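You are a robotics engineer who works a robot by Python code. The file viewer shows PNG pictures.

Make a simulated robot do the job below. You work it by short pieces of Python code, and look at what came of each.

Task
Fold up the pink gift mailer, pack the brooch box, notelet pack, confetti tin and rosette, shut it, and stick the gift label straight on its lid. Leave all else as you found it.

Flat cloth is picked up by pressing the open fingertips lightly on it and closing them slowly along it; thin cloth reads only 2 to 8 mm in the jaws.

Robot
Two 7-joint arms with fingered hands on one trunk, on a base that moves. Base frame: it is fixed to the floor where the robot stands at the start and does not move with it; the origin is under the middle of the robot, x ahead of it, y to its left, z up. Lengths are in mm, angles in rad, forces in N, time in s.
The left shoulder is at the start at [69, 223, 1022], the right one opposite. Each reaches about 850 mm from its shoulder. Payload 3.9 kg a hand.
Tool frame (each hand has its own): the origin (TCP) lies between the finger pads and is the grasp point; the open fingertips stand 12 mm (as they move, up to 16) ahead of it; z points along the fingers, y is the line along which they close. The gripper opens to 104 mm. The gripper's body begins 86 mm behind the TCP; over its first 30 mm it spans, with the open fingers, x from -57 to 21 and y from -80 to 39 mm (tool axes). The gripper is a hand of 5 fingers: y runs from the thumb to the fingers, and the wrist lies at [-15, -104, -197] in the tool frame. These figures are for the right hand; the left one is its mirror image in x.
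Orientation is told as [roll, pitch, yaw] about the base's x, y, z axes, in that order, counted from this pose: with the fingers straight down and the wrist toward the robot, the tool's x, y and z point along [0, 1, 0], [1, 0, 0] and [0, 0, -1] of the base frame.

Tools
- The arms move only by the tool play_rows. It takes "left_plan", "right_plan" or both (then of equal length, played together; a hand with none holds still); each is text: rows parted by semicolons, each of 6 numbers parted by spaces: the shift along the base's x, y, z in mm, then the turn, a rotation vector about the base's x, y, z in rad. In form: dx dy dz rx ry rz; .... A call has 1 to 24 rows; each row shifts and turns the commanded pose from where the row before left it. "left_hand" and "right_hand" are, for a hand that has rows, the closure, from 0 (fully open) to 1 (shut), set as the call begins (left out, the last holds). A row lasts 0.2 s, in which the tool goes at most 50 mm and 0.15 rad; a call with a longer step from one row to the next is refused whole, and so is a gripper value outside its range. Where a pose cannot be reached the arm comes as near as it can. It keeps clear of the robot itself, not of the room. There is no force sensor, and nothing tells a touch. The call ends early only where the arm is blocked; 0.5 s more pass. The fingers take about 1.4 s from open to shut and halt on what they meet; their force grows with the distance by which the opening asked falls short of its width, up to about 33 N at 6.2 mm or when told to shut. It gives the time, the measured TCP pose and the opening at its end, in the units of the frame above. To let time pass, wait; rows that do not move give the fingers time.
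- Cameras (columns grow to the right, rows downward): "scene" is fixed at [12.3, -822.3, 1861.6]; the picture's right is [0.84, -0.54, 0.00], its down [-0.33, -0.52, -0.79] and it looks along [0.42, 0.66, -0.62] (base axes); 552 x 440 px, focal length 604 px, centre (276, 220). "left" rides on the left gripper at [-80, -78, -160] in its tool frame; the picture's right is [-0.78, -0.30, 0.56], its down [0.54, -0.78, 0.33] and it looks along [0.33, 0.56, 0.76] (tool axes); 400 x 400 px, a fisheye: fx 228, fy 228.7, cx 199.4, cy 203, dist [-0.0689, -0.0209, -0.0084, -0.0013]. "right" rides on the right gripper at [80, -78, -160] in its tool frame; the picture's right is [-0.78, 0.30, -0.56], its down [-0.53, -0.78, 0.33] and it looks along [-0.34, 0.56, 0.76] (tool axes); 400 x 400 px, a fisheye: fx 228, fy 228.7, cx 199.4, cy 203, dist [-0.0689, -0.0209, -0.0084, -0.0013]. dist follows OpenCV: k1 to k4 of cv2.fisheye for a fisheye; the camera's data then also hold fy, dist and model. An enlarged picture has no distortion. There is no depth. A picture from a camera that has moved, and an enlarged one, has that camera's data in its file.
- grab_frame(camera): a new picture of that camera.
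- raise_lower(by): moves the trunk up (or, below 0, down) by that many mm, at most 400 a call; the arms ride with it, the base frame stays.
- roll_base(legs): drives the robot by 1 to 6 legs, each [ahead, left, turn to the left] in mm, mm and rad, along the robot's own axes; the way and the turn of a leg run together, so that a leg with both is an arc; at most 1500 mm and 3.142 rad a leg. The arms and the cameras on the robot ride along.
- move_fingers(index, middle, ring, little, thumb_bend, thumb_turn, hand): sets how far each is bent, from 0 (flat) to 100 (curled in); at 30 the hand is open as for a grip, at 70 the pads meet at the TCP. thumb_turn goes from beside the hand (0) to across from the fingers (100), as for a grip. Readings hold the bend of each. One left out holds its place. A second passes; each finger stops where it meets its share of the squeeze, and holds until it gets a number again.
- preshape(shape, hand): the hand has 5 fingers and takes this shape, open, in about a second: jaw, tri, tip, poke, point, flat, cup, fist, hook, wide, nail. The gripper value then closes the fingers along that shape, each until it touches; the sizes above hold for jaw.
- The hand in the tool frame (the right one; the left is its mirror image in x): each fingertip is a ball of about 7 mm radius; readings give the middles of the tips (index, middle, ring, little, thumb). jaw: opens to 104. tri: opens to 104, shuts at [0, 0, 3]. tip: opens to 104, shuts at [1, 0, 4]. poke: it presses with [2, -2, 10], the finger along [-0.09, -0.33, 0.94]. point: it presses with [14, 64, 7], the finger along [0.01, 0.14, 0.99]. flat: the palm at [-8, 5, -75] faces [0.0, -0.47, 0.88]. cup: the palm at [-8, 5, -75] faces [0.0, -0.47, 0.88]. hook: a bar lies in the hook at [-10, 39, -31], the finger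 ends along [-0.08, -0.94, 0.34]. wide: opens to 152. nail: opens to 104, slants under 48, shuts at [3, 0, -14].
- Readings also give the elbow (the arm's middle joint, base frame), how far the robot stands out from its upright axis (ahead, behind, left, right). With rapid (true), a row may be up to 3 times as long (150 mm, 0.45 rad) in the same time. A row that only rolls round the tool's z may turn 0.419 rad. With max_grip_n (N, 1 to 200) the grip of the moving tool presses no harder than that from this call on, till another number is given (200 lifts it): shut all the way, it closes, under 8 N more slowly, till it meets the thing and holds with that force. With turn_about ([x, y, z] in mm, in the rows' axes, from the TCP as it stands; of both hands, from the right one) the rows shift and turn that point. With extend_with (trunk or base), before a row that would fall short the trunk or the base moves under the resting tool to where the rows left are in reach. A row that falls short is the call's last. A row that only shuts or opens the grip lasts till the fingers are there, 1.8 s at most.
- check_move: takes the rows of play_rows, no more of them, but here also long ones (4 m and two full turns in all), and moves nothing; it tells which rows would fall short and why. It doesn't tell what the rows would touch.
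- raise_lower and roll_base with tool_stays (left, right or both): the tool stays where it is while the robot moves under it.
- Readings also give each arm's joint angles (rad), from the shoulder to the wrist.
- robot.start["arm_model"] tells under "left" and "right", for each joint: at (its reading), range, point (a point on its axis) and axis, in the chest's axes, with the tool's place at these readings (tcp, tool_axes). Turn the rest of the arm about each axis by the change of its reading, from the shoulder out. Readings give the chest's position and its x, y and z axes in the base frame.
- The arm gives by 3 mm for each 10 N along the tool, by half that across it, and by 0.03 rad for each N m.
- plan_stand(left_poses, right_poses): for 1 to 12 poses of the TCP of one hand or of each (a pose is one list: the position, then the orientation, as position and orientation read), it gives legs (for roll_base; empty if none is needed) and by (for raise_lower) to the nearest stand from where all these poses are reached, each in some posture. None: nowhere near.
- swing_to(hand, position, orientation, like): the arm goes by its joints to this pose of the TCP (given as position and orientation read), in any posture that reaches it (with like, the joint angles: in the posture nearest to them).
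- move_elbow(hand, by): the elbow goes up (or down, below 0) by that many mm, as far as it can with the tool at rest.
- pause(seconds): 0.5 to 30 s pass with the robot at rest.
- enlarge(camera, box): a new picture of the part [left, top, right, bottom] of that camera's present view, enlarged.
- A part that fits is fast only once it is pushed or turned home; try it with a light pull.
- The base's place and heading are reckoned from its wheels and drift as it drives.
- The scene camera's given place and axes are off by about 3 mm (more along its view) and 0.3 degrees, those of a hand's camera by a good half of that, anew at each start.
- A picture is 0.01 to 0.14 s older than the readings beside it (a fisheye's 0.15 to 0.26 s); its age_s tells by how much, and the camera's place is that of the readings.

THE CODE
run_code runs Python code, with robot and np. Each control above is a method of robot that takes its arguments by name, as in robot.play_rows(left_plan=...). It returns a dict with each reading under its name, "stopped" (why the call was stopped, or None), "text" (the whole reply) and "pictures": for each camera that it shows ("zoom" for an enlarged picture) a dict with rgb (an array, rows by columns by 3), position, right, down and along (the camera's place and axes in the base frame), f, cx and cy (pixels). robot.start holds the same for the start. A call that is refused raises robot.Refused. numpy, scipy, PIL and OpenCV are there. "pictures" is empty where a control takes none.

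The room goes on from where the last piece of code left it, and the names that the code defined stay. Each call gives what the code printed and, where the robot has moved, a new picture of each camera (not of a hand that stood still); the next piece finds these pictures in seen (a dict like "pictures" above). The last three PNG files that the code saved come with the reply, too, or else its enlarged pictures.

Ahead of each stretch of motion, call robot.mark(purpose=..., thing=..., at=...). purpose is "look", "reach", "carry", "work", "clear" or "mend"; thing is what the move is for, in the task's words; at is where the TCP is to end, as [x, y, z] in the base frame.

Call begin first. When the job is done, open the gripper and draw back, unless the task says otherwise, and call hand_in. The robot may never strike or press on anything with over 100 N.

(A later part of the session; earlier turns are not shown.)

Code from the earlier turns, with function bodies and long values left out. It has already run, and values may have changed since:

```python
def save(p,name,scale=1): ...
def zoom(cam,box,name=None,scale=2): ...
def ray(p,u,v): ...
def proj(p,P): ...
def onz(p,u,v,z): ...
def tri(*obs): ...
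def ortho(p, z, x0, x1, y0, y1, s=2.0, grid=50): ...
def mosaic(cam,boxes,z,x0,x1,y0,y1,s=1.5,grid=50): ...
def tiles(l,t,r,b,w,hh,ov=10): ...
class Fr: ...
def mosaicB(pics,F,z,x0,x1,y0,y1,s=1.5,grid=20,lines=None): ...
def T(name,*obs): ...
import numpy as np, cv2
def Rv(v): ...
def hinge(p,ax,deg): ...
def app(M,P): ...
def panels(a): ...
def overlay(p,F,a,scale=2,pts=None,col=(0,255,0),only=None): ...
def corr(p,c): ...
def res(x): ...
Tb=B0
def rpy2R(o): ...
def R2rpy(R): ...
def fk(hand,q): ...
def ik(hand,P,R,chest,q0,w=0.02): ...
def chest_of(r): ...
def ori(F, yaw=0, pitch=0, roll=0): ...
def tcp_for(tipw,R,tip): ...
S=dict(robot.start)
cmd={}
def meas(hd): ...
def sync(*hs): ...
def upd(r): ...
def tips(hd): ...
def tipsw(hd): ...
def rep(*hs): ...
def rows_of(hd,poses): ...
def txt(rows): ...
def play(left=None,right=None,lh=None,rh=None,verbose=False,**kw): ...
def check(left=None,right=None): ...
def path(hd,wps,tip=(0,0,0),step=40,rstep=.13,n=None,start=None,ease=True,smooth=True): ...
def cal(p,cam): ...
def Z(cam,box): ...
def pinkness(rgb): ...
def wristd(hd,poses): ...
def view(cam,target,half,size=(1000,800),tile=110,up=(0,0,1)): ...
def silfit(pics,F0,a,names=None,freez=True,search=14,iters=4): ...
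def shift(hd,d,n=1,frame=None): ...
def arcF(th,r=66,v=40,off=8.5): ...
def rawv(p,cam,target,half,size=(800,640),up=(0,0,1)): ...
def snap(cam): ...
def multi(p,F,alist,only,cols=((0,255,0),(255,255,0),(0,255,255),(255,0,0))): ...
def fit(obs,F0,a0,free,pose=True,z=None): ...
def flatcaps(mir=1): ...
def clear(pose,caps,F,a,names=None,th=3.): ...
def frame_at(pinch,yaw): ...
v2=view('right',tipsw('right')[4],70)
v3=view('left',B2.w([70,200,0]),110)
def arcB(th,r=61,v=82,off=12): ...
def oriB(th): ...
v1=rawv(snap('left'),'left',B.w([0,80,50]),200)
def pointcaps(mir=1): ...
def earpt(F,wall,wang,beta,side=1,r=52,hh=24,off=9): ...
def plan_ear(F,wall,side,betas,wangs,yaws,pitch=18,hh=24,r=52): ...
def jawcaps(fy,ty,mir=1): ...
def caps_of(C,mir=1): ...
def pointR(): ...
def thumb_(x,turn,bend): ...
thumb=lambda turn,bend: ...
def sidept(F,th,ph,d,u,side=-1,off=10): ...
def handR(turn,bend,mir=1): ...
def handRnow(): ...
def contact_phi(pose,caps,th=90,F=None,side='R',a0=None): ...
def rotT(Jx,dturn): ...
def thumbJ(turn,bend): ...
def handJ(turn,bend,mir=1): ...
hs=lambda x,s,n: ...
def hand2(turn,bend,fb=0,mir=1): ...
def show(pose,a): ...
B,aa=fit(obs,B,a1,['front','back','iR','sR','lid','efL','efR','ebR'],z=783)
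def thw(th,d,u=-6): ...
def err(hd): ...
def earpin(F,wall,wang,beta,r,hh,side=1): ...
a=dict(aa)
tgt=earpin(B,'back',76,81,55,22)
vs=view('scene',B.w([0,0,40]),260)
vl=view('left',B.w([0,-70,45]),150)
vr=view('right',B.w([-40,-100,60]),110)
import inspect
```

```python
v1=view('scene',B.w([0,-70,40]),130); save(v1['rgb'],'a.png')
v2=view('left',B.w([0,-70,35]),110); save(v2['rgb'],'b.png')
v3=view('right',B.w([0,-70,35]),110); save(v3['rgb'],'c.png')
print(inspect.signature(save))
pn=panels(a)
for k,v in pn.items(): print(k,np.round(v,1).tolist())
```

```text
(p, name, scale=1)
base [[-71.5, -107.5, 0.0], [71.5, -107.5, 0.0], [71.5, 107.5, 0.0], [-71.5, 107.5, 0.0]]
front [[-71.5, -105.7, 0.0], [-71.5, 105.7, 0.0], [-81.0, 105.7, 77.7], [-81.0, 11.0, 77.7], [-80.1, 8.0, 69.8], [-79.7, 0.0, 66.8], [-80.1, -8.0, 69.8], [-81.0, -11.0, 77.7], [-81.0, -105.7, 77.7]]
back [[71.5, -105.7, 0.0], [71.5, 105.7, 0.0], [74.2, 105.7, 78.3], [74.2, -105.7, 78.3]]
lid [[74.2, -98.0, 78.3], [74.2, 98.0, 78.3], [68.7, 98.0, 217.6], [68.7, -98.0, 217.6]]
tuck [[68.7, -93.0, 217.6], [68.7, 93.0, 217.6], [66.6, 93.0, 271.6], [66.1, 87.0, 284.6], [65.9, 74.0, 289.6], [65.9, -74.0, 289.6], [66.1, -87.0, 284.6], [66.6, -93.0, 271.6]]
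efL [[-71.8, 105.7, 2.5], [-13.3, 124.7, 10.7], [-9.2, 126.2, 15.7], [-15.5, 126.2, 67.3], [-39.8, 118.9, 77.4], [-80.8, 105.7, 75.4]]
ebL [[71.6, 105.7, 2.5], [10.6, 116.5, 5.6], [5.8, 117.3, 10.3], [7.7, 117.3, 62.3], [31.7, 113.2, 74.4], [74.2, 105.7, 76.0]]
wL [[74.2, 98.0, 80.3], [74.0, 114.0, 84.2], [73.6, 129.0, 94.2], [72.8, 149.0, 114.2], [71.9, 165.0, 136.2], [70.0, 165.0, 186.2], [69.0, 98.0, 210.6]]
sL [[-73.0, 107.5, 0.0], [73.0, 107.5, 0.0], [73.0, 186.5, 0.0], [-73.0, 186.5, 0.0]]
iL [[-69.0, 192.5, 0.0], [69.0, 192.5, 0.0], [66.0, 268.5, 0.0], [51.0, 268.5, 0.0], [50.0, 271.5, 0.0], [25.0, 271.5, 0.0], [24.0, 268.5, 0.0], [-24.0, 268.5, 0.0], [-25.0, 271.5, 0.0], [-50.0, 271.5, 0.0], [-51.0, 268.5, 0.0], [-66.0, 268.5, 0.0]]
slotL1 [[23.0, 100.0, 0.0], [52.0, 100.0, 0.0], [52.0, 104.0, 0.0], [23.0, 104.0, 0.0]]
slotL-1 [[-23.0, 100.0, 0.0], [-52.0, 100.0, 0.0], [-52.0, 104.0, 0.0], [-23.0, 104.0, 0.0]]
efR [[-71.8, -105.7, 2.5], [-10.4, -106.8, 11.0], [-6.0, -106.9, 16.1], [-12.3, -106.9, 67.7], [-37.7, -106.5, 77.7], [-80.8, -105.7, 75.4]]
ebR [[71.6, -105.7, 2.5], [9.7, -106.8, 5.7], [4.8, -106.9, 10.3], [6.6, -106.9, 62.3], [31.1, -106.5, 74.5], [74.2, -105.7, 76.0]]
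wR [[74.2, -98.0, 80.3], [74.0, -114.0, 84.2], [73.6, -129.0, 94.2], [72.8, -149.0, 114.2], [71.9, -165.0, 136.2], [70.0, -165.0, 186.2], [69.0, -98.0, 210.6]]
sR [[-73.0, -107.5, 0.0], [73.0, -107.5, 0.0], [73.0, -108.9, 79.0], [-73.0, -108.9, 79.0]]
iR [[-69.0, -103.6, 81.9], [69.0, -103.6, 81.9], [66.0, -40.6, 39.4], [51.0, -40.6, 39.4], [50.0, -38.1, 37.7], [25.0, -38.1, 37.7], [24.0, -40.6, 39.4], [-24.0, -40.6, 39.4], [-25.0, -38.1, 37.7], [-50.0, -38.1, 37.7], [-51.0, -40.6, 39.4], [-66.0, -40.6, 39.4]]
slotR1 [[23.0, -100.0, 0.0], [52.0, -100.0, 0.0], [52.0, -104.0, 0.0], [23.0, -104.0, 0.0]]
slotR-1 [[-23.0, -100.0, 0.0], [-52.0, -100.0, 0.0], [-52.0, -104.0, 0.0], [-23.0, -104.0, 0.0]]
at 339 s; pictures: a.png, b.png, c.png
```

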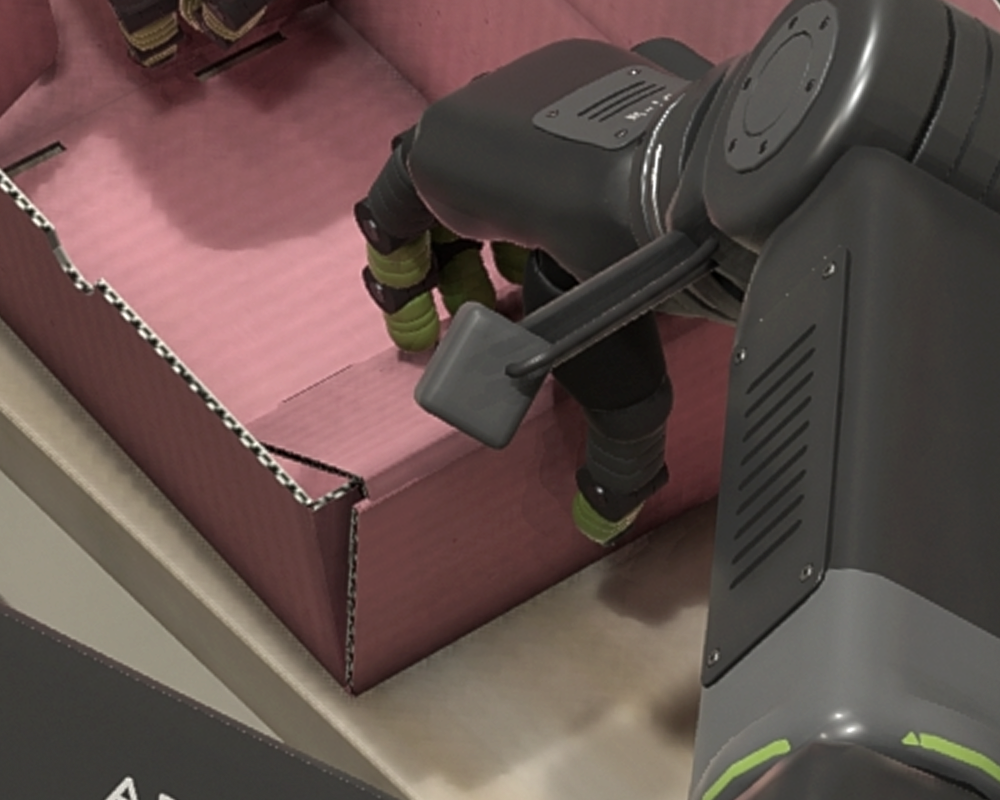

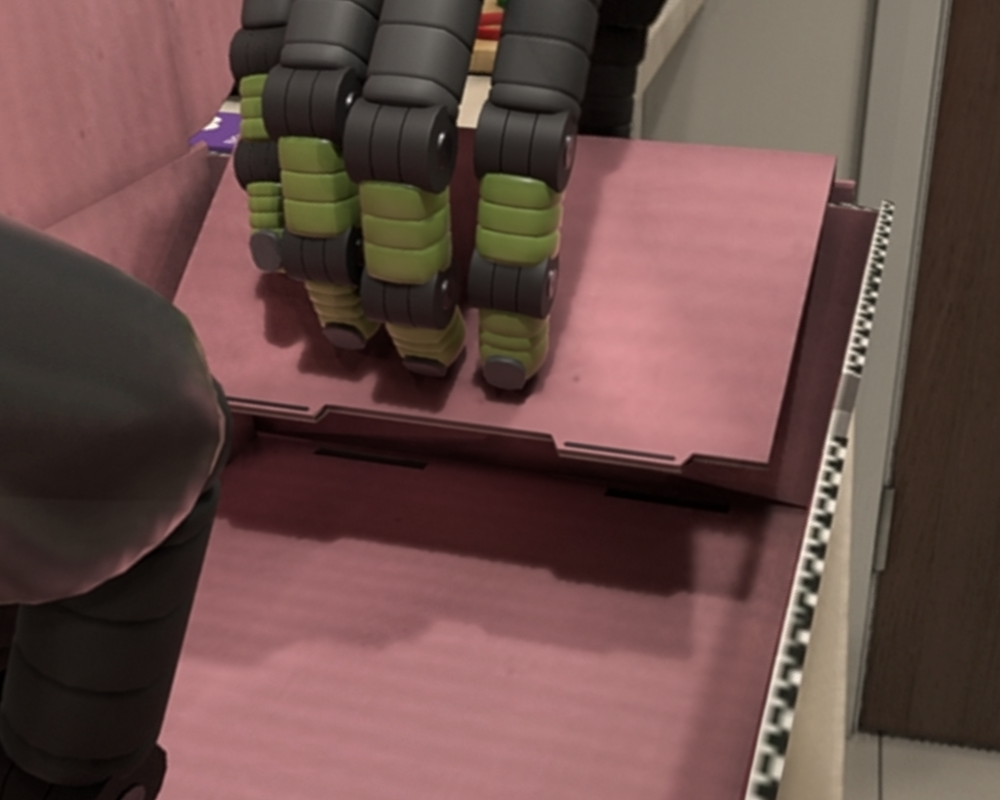

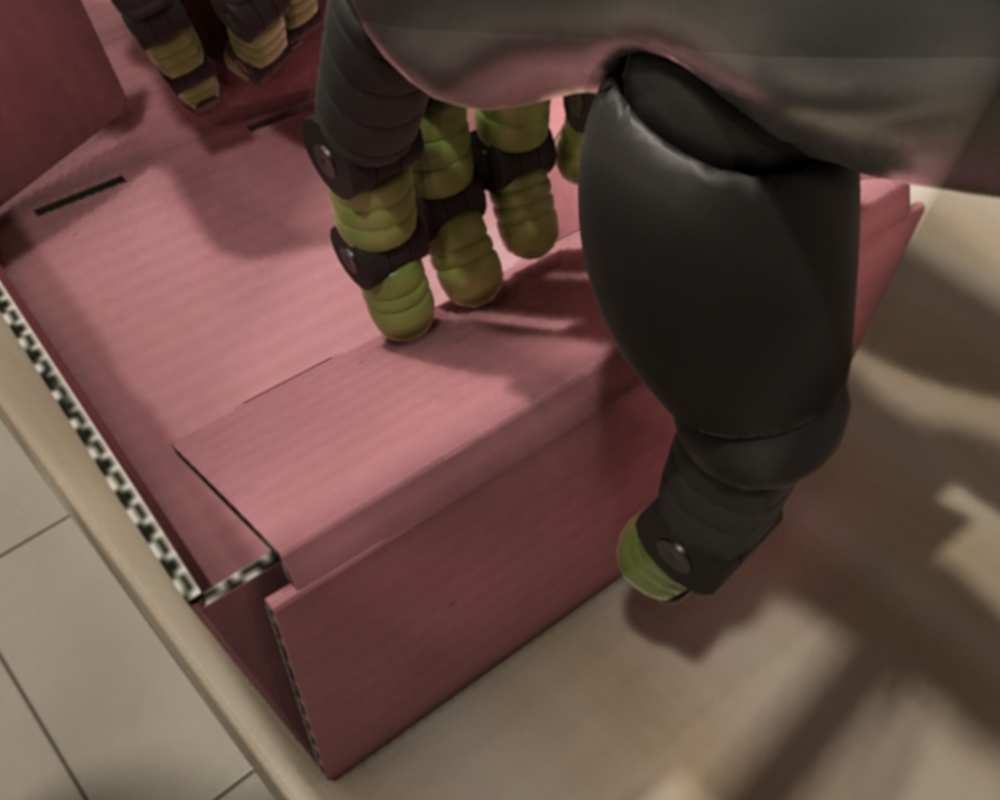

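```python
robot.mark(purpose="work",thing="pink gift mailer, right inner side wall",at=B.w([-6,-104.5,31]).round().tolist())
def ev(hd): return (meas(hd)[0]-cmd[hd][0])@Tb.R
def gstep(hd,P,R,cl=None,lim=5,n=2,**kw):
    k={('lh' if hd=='left' else 'rh'):cl} if cl is not None else {}
    r=play(**{hd:path(hd,[(P,R)],n=n,ease=False)},**k,**kw); e=ev(hd)
    print(hd,'t',S.get('time'),'err',e.round(1),'gap',S[hd+'_finger_gap'],'bend',S[hd+'_bend'],'tips',B.l(tipsw(hd))[[0,1,4]].round(0).tolist())
    return np.linalg.norm(e)<lim and not r.get('stopped')
ok=gstep('right',B.w([-6,-87,50]),ori(B,90,-5),0.48,max_grip_n=18)
if ok: ok=gstep('right',B.w([-6,-89,46]),ori(B,90,-3),0.54)
rep('left')
v1=view('scene',B.w([0,-70,40]),130); save(v1['rgb'],'a.png')
v2=view('left',B.w([0,-70,35]),110); save(v2['rgb'],'b.png')
v3=view('right',B.w([0,-70,35]),110); save(v3['rgb'],'c.png')
```

```text
right t None err [-0.7  1.4  1.3] gap 52.3 bend [49.0, 49.0, 50.0, 50.0, 52.0, 100.0] tips [[-13.0, -51.0, 50.0], [4.0, -50.0, 51.0], [-8.0, -119.0, 46.0]]
right t None err [ 0.7 -0.  -1. ] gap 47.7 bend [51.0, 51.0, 52.0, 51.0, 52.0, 100.0] tips [[-11.0, -57.0, 42.0], [6.0, -56.0, 43.0], [-5.0, -120.0, 40.0]]
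left TCP(T) [-42.4  87.5  26.4] err [-2.6  0.2  3. ] rot mrad [-3.4 -2.  -4.1] gap 0.1 q [1.22, 0.66, -1.69, 1.52, 1.82, -0.69, -1.22] elbow [-232.3  410.8  331.1]
    tips(T) [[-48.1, 85.2, 22.1], [-29.4, 81.7, 27.4], [-16.3, 79.3, 33.1], [-4.0, 77.6, 48.0], [-40.6, 95.9, 24.6]] bend [71.0, 71.0, 71.0, 72.0, 68.0, 100.0]
at 341 s; pictures: scene, right, a.png, b.png, c.png
```

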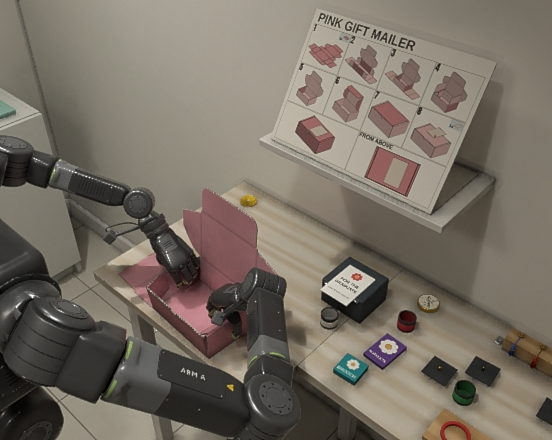

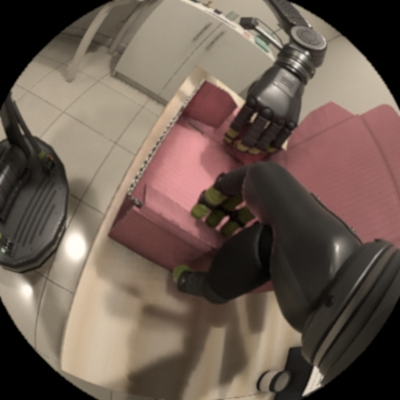

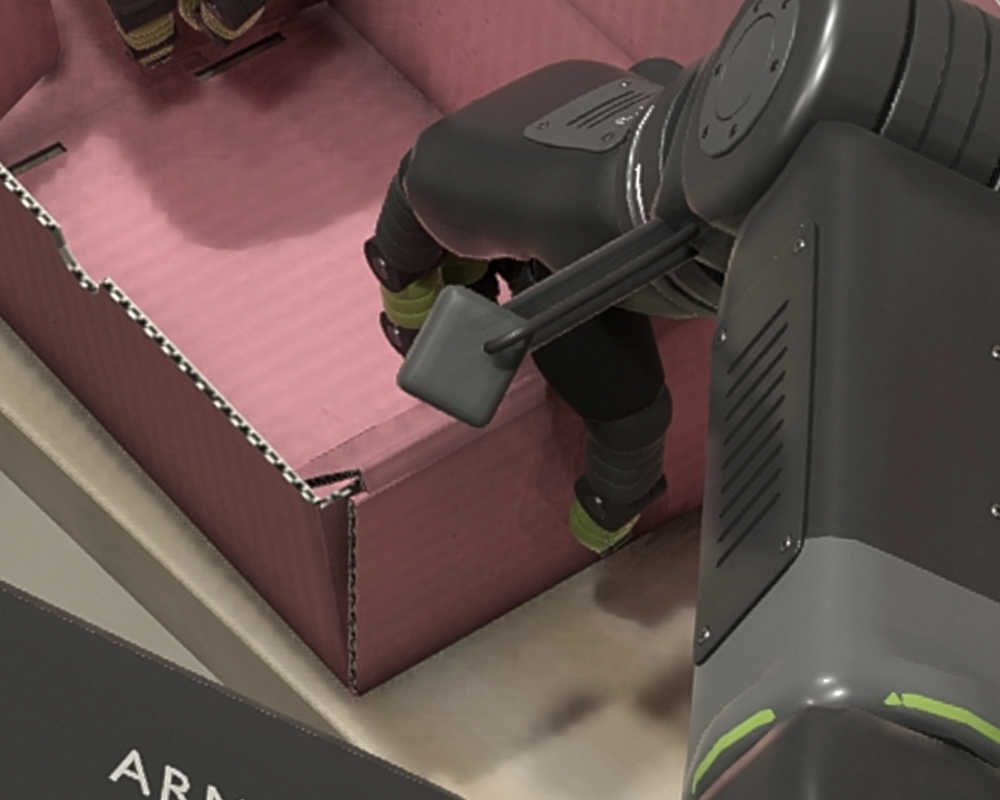

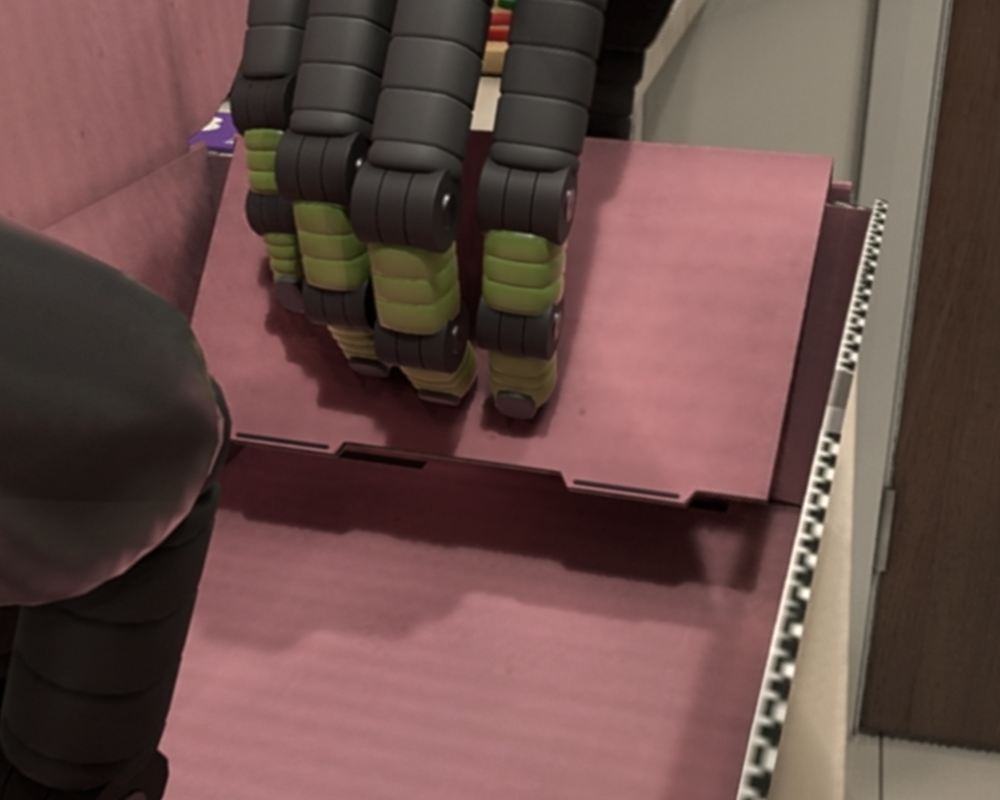

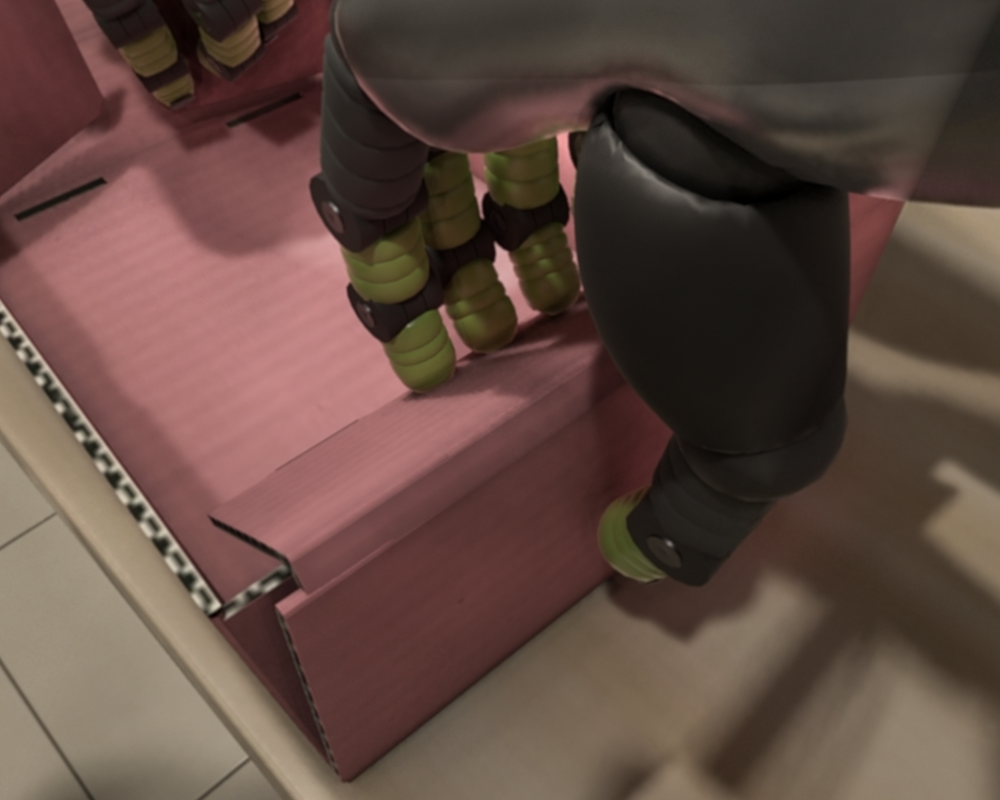

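```python
ok=gstep('right',B.w([-6,-92.5,40]),ori(B,90,-1),0.62)
if ok: ok=gstep('right',B.w([-6,-96,35]),ori(B,90,0),0.70)
if ok: ok=gstep('right',B.w([-6,-99.5,32]),ori(B,90,0),0.79)
rep('left')
v1=view('scene',B.w([0,-70,40]),130); save(v1['rgb'],'a.png')
v2=view('left',B.w([0,-90,35]),110); save(v2['rgb'],'b.png')
v3=view('right',B.w([0,-70,35]),110); save(v3['rgb'],'c.png')
```

```text
right t None err [1.4 1.2 1.1] gap 39.4 bend [54.0, 54.0, 56.0, 57.0, 56.0, 100.0] tips [[-11.0, -63.0, 38.0], [6.0, -63.0, 38.0], [-5.0, -114.0, 39.0]]
right t None err [0.8 0.9 1.5] gap 32.4 bend [57.0, 57.0, 58.0, 59.0, 60.0, 100.0] tips [[-12.0, -70.0, 32.0], [6.0, -70.0, 33.0], [-5.0, -112.0, 35.0]]
right t None err [0.3 0.1 1.1] gap 25.6 bend [60.0, 60.0, 60.0, 62.0, 64.0, 100.0] tips [[-12.0, -80.0, 30.0], [5.0, -78.0, 30.0], [-7.0, -108.0, 34.0]]
left TCP(T) [-41.7  86.4  26.5] err [-1.9 -0.9  3.1] rot mrad [-3.4 -2.  -4.1] gap 0.1 q [1.22, 0.66, -1.7, 1.52, 1.82, -0.69, -1.22] elbow [-232.3  410.8  331.1]
    tips(T) [[-48.4, 83.6, 22.3], [-28.8, 80.5, 27.5], [-16.3, 78.8, 31.4], [-2.5, 76.2, 47.2], [-39.1, 93.9, 25.1]] bend [71.0, 71.0, 71.0, 71.0, 68.0, 100.0]
at 344 s; pictures: scene, right, a.png, b.png, c.png
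```

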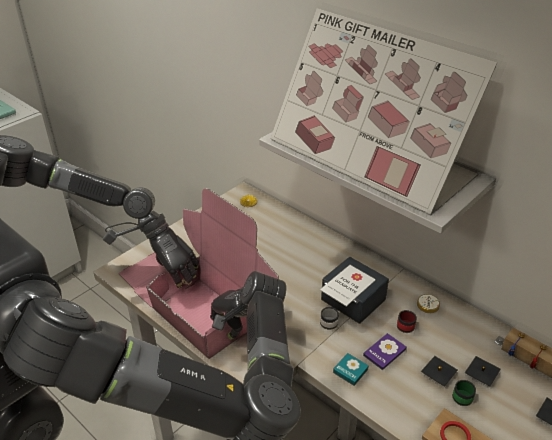

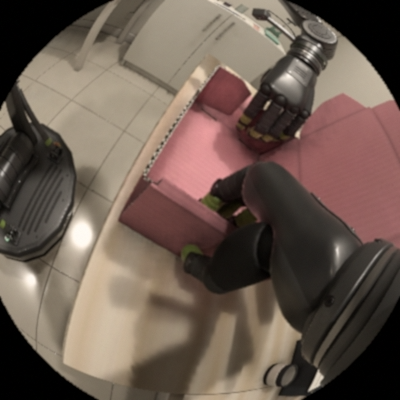

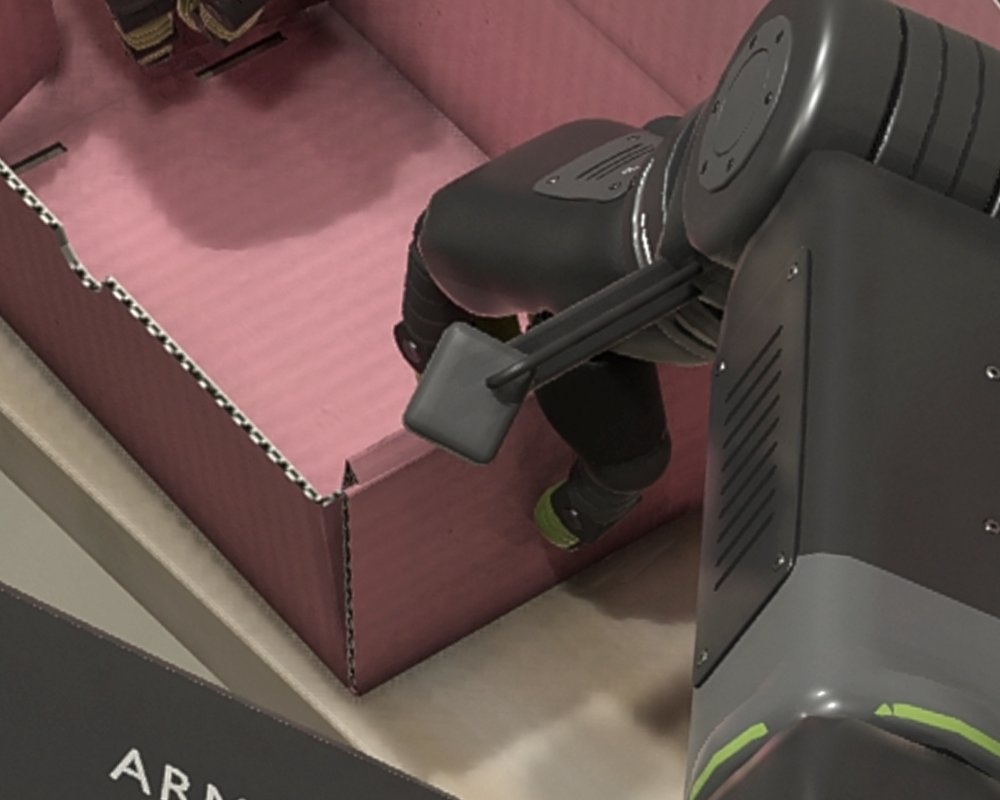

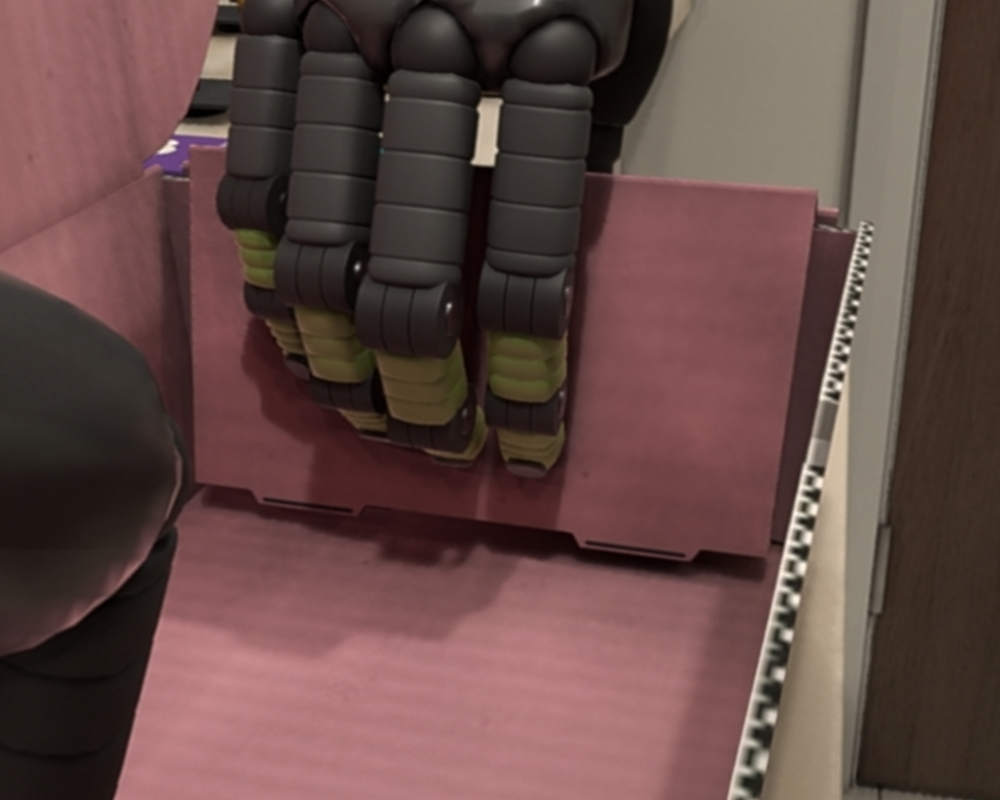

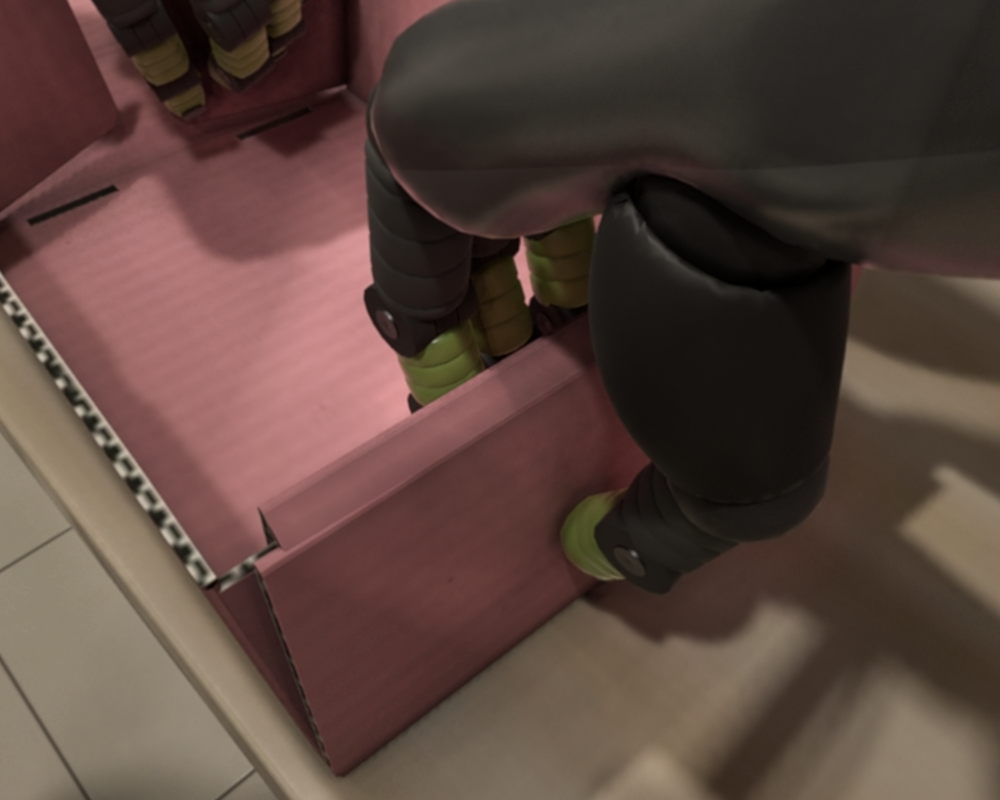

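```python
ok=gstep('right',B.w([-6,-102,31]),ori(B,90,0),0.86)
if ok: ok=gstep('right',B.w([-6,-103,30]),ori(B,90,0),1.0,n=3)
rep('left')
v1=view('scene',B.w([0,-70,40]),130); save(v1['rgb'],'a.png')
v2=view('left',B.w([0,-100,25]),95); save(v2['rgb'],'b.png')
v3=view('right',B.w([0,-70,35]),110); save(v3['rgb'],'c.png')
```

```text
right t None err [-0.3  1.5  2.1] gap 21.2 bend [61.0, 60.0, 61.0, 64.0, 65.0, 100.0] tips [[-12.0, -82.0, 29.0], [5.0, -80.0, 29.0], [-7.0, -108.0, 34.0]]
right t None err [1.4 2.2 1.2] gap 20.6 bend [62.0, 61.0, 62.0, 64.0, 65.0, 100.0] tips [[-11.0, -82.0, 27.0], [6.0, -82.0, 28.0], [-5.0, -107.0, 31.0]]
left TCP(T) [-41.9  86.3  26.4] err [-2.1 -0.9  3. ] rot mrad [-1.3 -1.4 -7.1] gap 0.1 q [1.22, 0.66, -1.7, 1.52, 1.82, -0.69, -1.22] elbow [-232.3  410.8  331.1]
    tips(T) [[-46.9, 83.8, 22.6], [-30.5, 79.6, 25.8], [-17.0, 79.1, 32.5], [-2.6, 77.3, 46.7], [-39.2, 93.8, 25.0]] bend [71.0, 71.0, 71.0, 72.0, 68.0, 100.0]
at 345 s; pictures: scene, right, a.png, b.png, c.png
```

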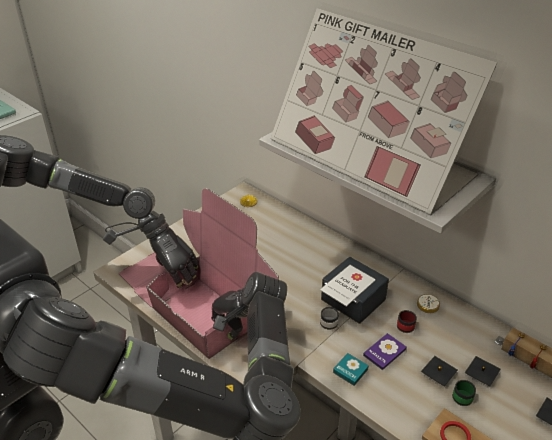

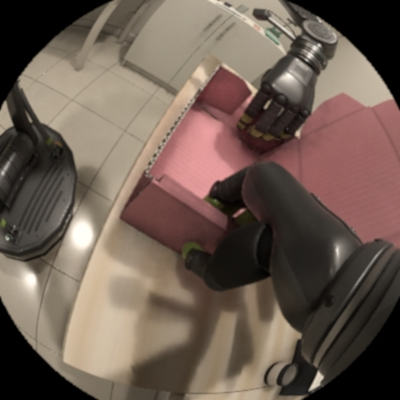

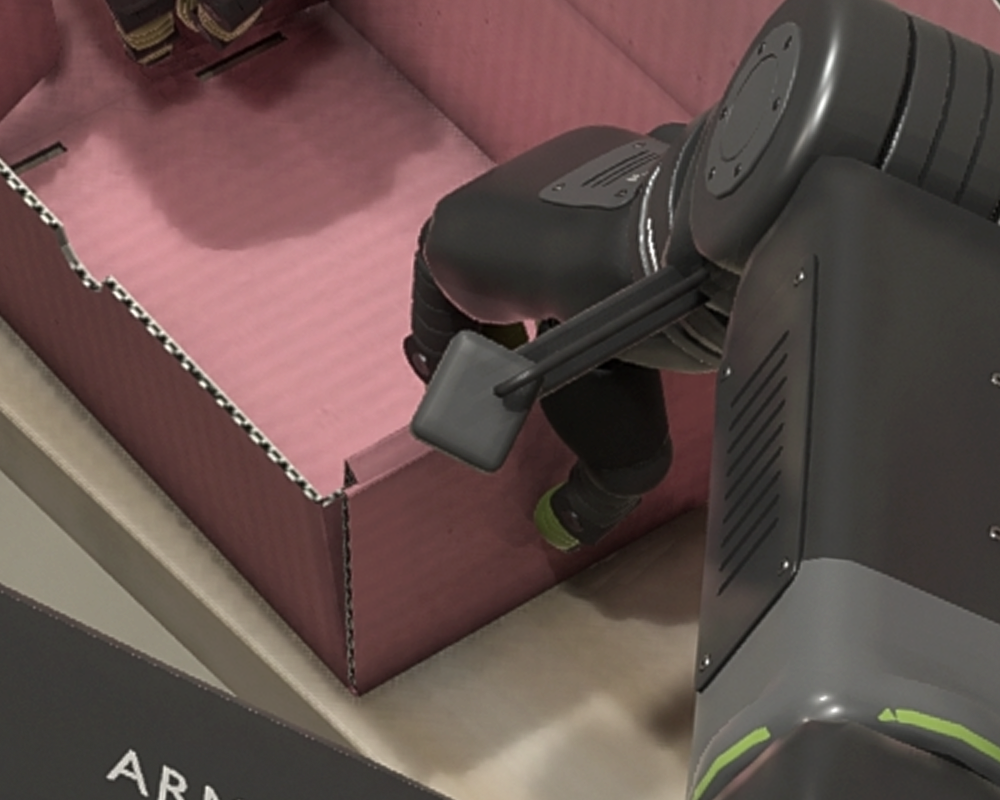

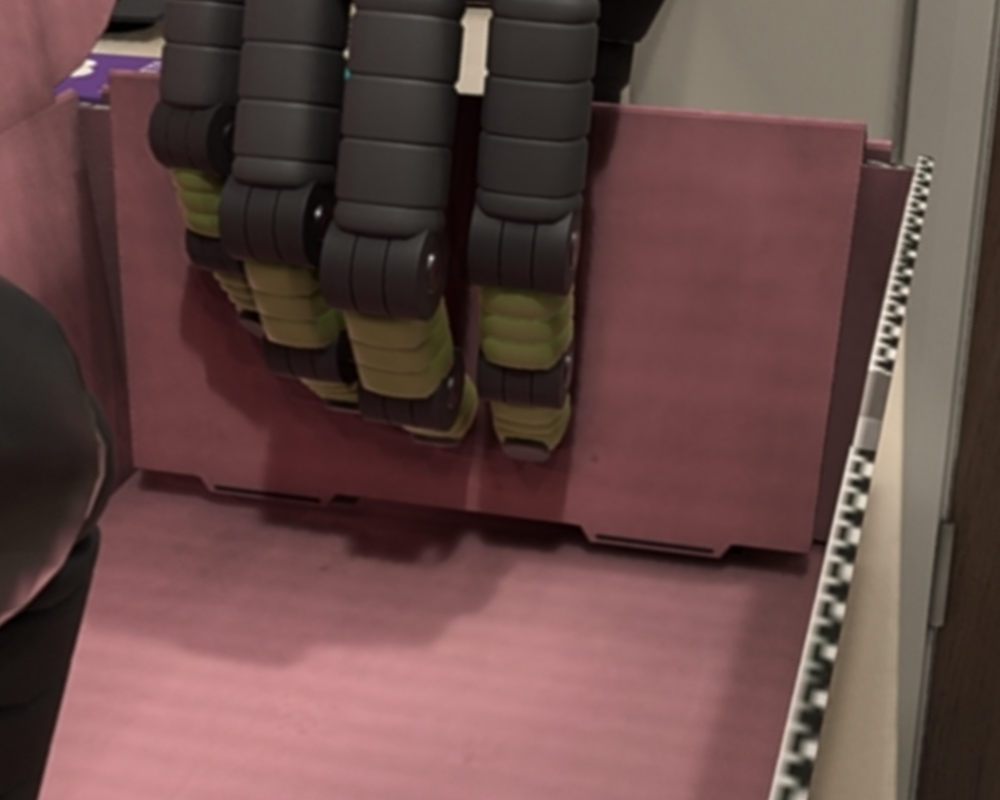

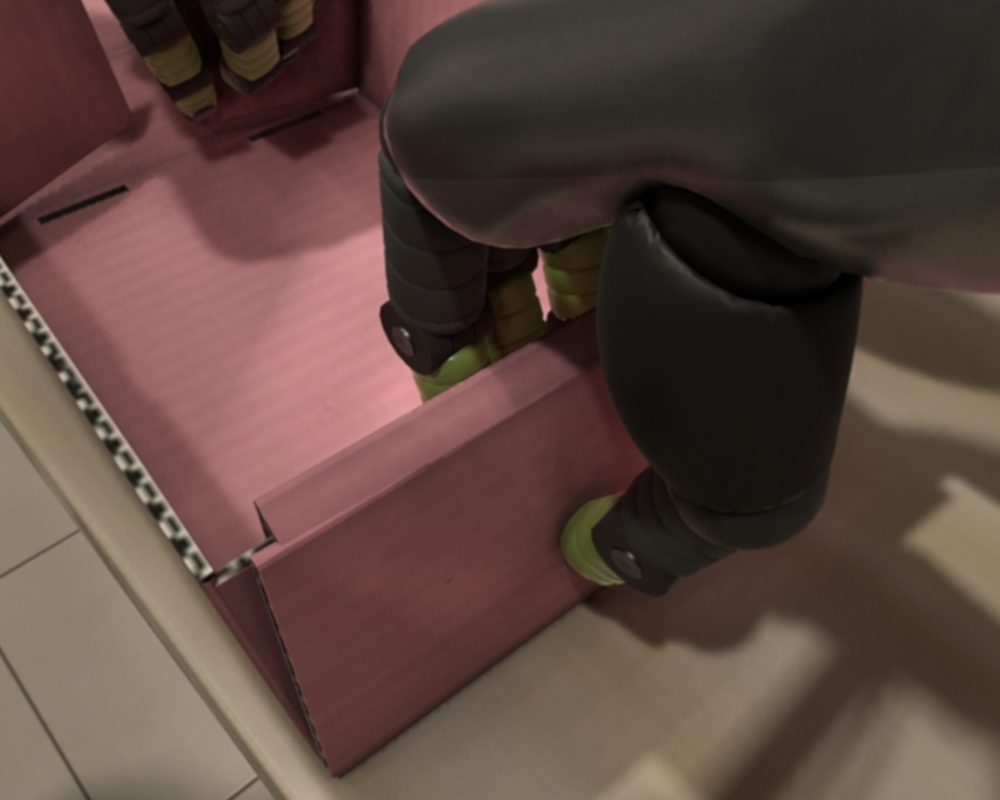

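```python
vs=view('scene',B.w([-68,-103,72]),32,size=(800,800)); save(vs['rgb'],'a.png')
vr=view('right',B.w([-68,-103,72]),32,size=(800,800)); save(vr['rgb'],'b.png')
vl1=view('left',B.w([-55,-100,45]),55,size=(700,900)); vl2=view('left',B.w([55,-100,45]),55,size=(700,900)); save(np.hstack([vl2['rgb'],vl1['rgb']]),'c.png')
print(B.l(vl1['position']),B.l(vr['position']),B.l(vs['position']))
```

```text
[-85.2 204.7 166.4] [ -87.1 -180.5  191.3] [-555.5 -830.7 1077. ]
at 345 s; pictures: a.png, b.png, c.png
```

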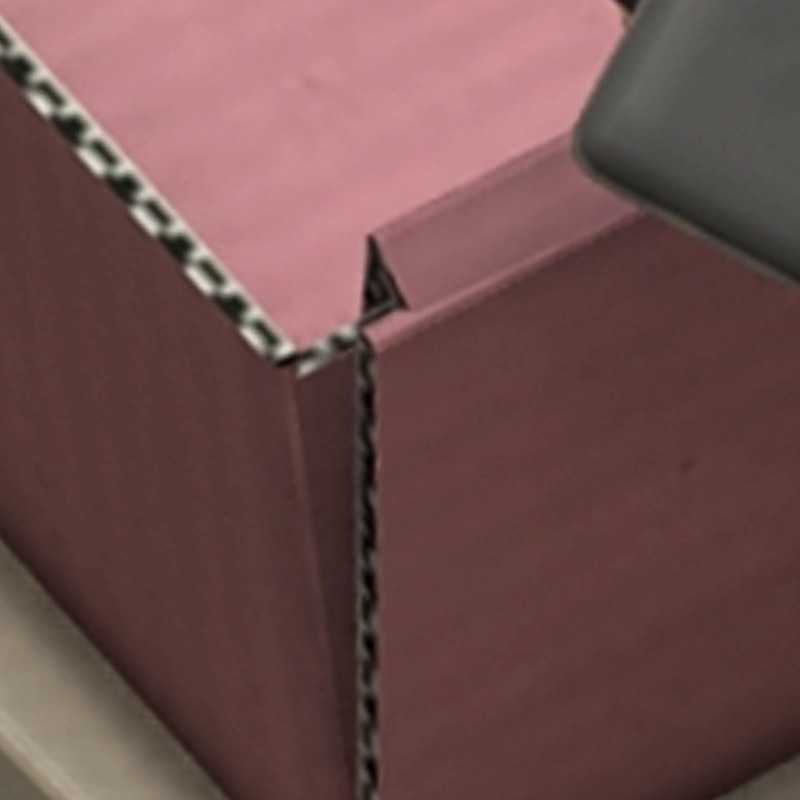

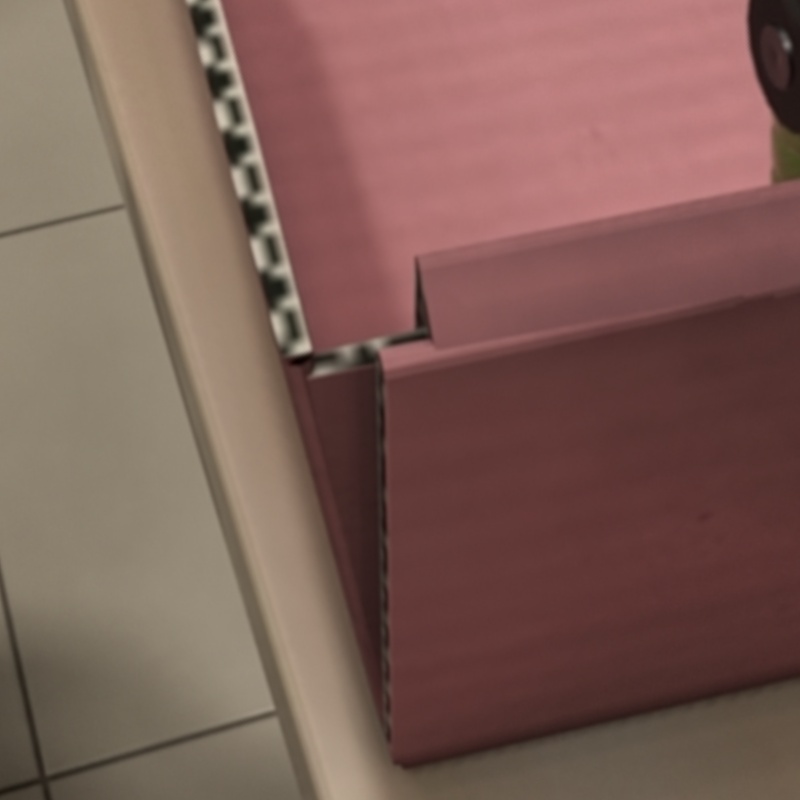

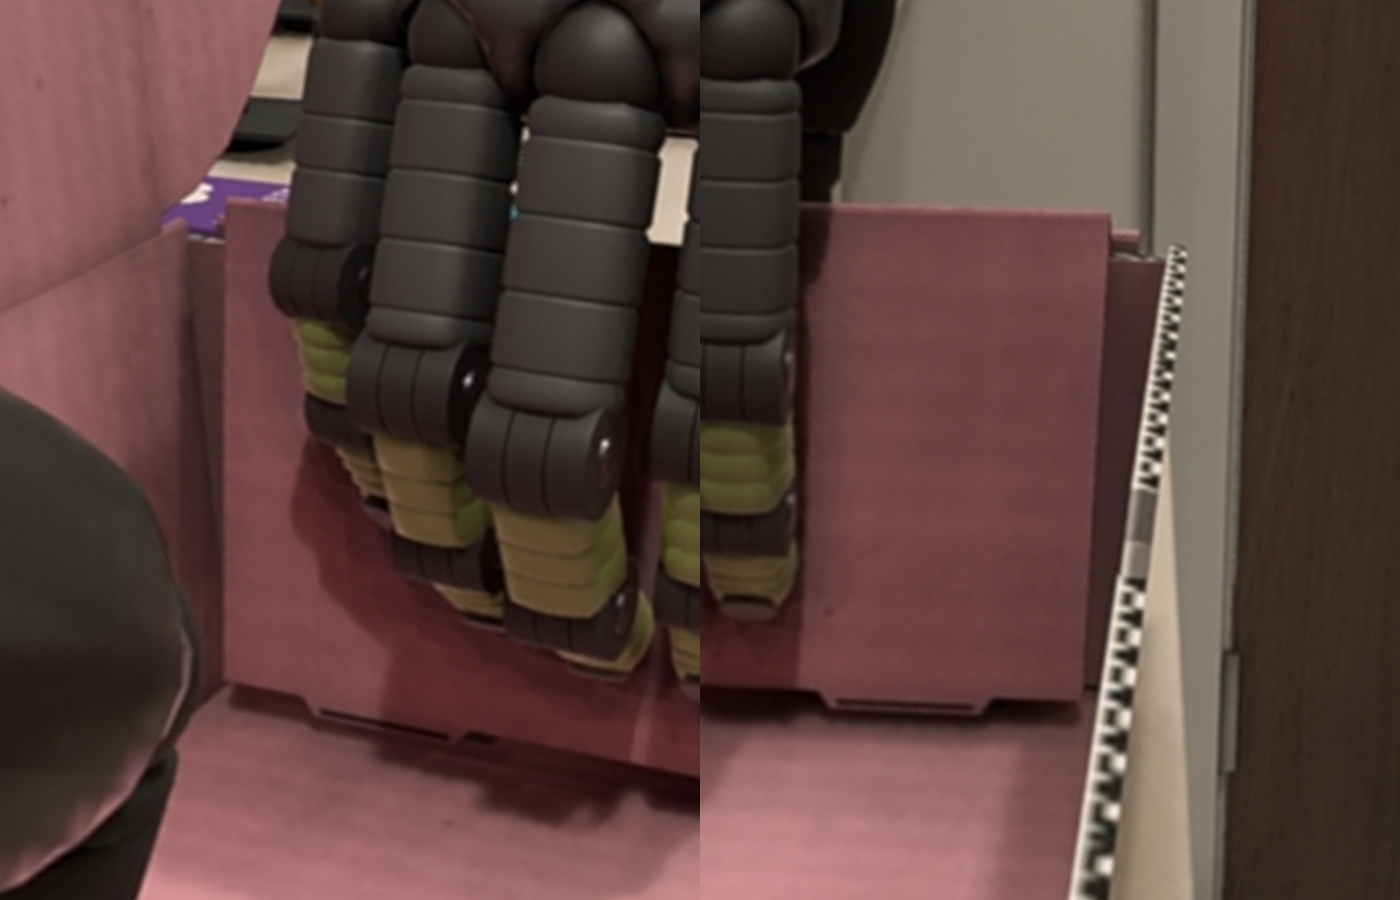

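```python
def T3(*o):
    X,res=tri(*o); return B.l(X).round(1),np.round(res,1)
print('inner top front',T3((vs,371,235),(vr,417,257),(vl1,1110-700,213)))
print('outer top front (inner edge)',T3((vs,360,330),(vr,381,350),(vl1,1140-700,232)))
print('front wall top right',T3((vs,285,362),(vr,299,357),(vl1,1178-700,246)))
print('strip root',T3((vs,407,310),(vr,436,346)))
def onplane(p,u,v,F,ax,val):
    o=F.l(p['position']); d=F.l(p['position']+ray(p,u,v))-o if np.ndim(ray(p,u,v))==1 else None
    t=(val-o[ax])/d[ax]; return (o+t*d).round(1)
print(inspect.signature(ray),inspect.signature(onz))
vv=view('right',B.w([-70,-105,10]),40,size=(800,800)); save(vv['rgb'],'a.png')
vs2=view('scene',B.w([-70,-105,10]),40,size=(800,800)); save(vs2['rgb'],'b.png')
vl3=view('left',B.w([0,-98,5]),80,size=(1400,500)); save(vl3['rgb'],'c.png')
```

```text
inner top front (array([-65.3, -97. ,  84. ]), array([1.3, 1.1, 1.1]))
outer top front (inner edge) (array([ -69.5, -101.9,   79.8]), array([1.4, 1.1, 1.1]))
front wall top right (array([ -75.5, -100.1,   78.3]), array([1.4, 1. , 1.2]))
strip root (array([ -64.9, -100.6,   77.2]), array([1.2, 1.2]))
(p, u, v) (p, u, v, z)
at 345 s; pictures: a.png, b.png, c.png
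```

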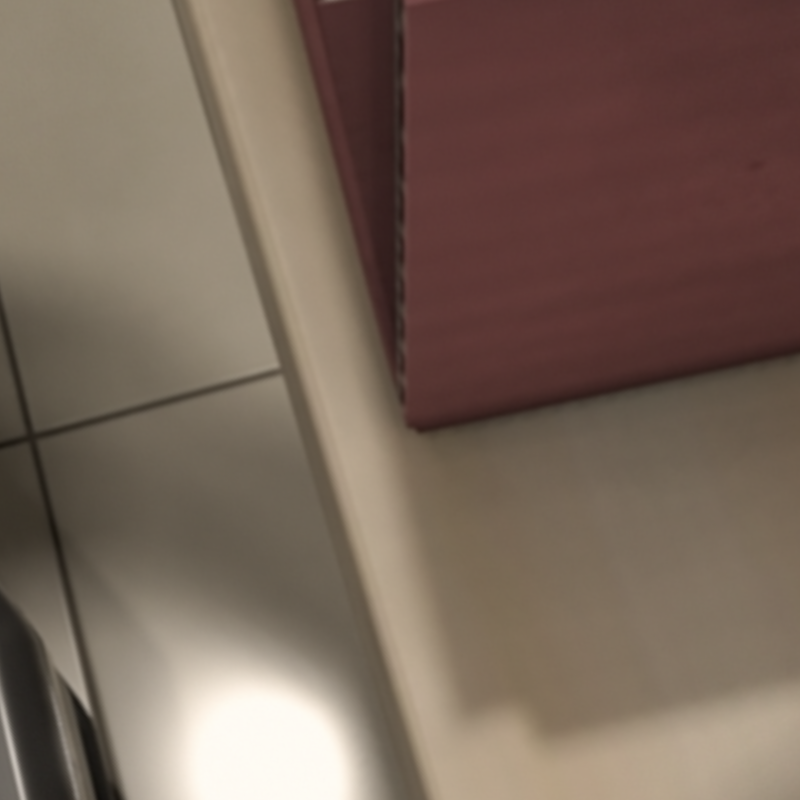

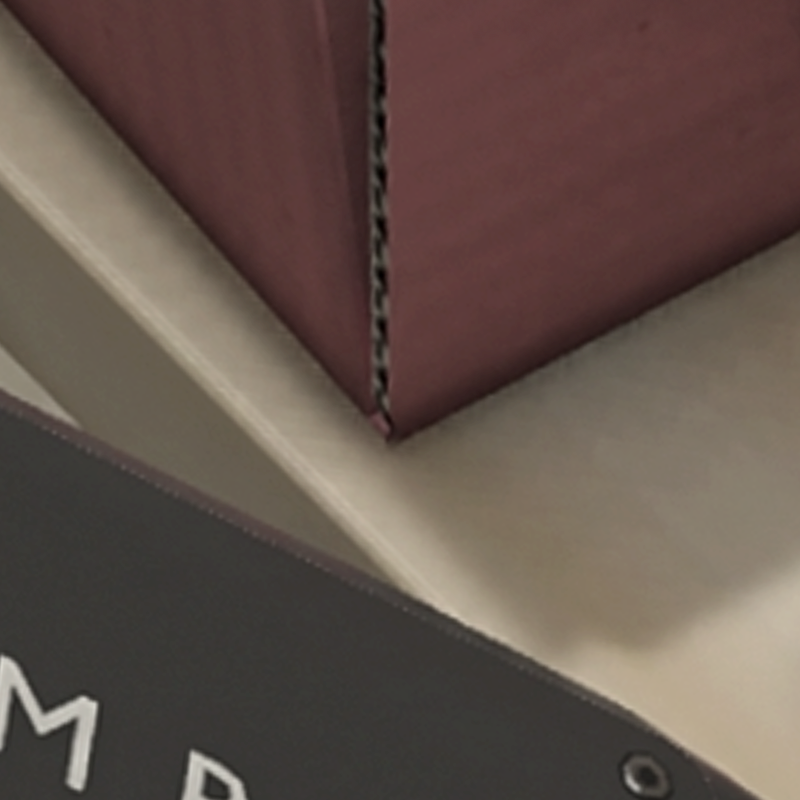

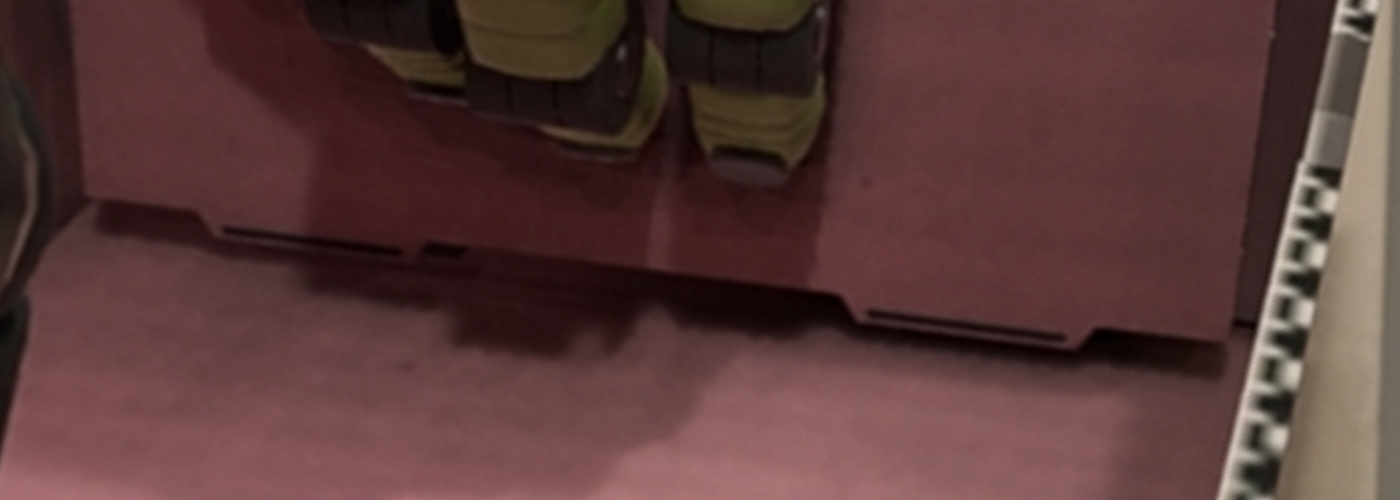

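```python
print('base corner',T3((vv,412,428),(vs2,388,440)))
def onplane(p,u,v,F,ax,val):
    o=F.l(p['position']); X=F.l(onz(p,u,v,700. if ray(p,u,v)[2]<0 else 2500.)); d=X-o
    t=(val-o[ax])/d[ax]; return (o+t*d).round(1)
print('slot rear, front end',onplane(vl3,466,247,B,2,0),onplane(vl3,462,257,B,2,0))
print('slot front, front end',onplane(vl3,1115,331,B,2,0))
for z in (0,3,6,9,12):
    print(z,'rear corner',onplane(vl3,88,194,B,2,z),'front corner',onplane(vl3,1228,341,B,2,z),'tab rear',onplane(vl3,220,237,B,2,z),onplane(vl3,410,261,B,2,z),'tab front',onplane(vl3,862,322,B,2,z),onplane(vl3,1076,349,B,2,z))
print('floor edge',onplane(vl3,1245,325,B,2,0), onplane(vl3,98,203,B,2,0))
```

```text
base corner (array([ -69.3, -103.7,    1.1]), array([1.1, 1.1]))
Traceback (most recent call last):
  File "code131", line 5, in <module>
    print('slot rear, front end',onplane(vl3,466,247,B,2,0),onplane(vl3,462,257,B,2,0))
                                 ~~~~~~~^^^^^^^^^^^^^^^^^^^
  File "code131", line 3, in onplane
    o=F.l(p['position']); X=F.l(onz(p,u,v,700. if ray(p,u,v)[2]<0 else 2500.)); d=X-o
                                                  ~~~~~~~~~~^^^
IndexError: tuple index out of range
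at 345 s; pictures: none, as the robot has not moved
```

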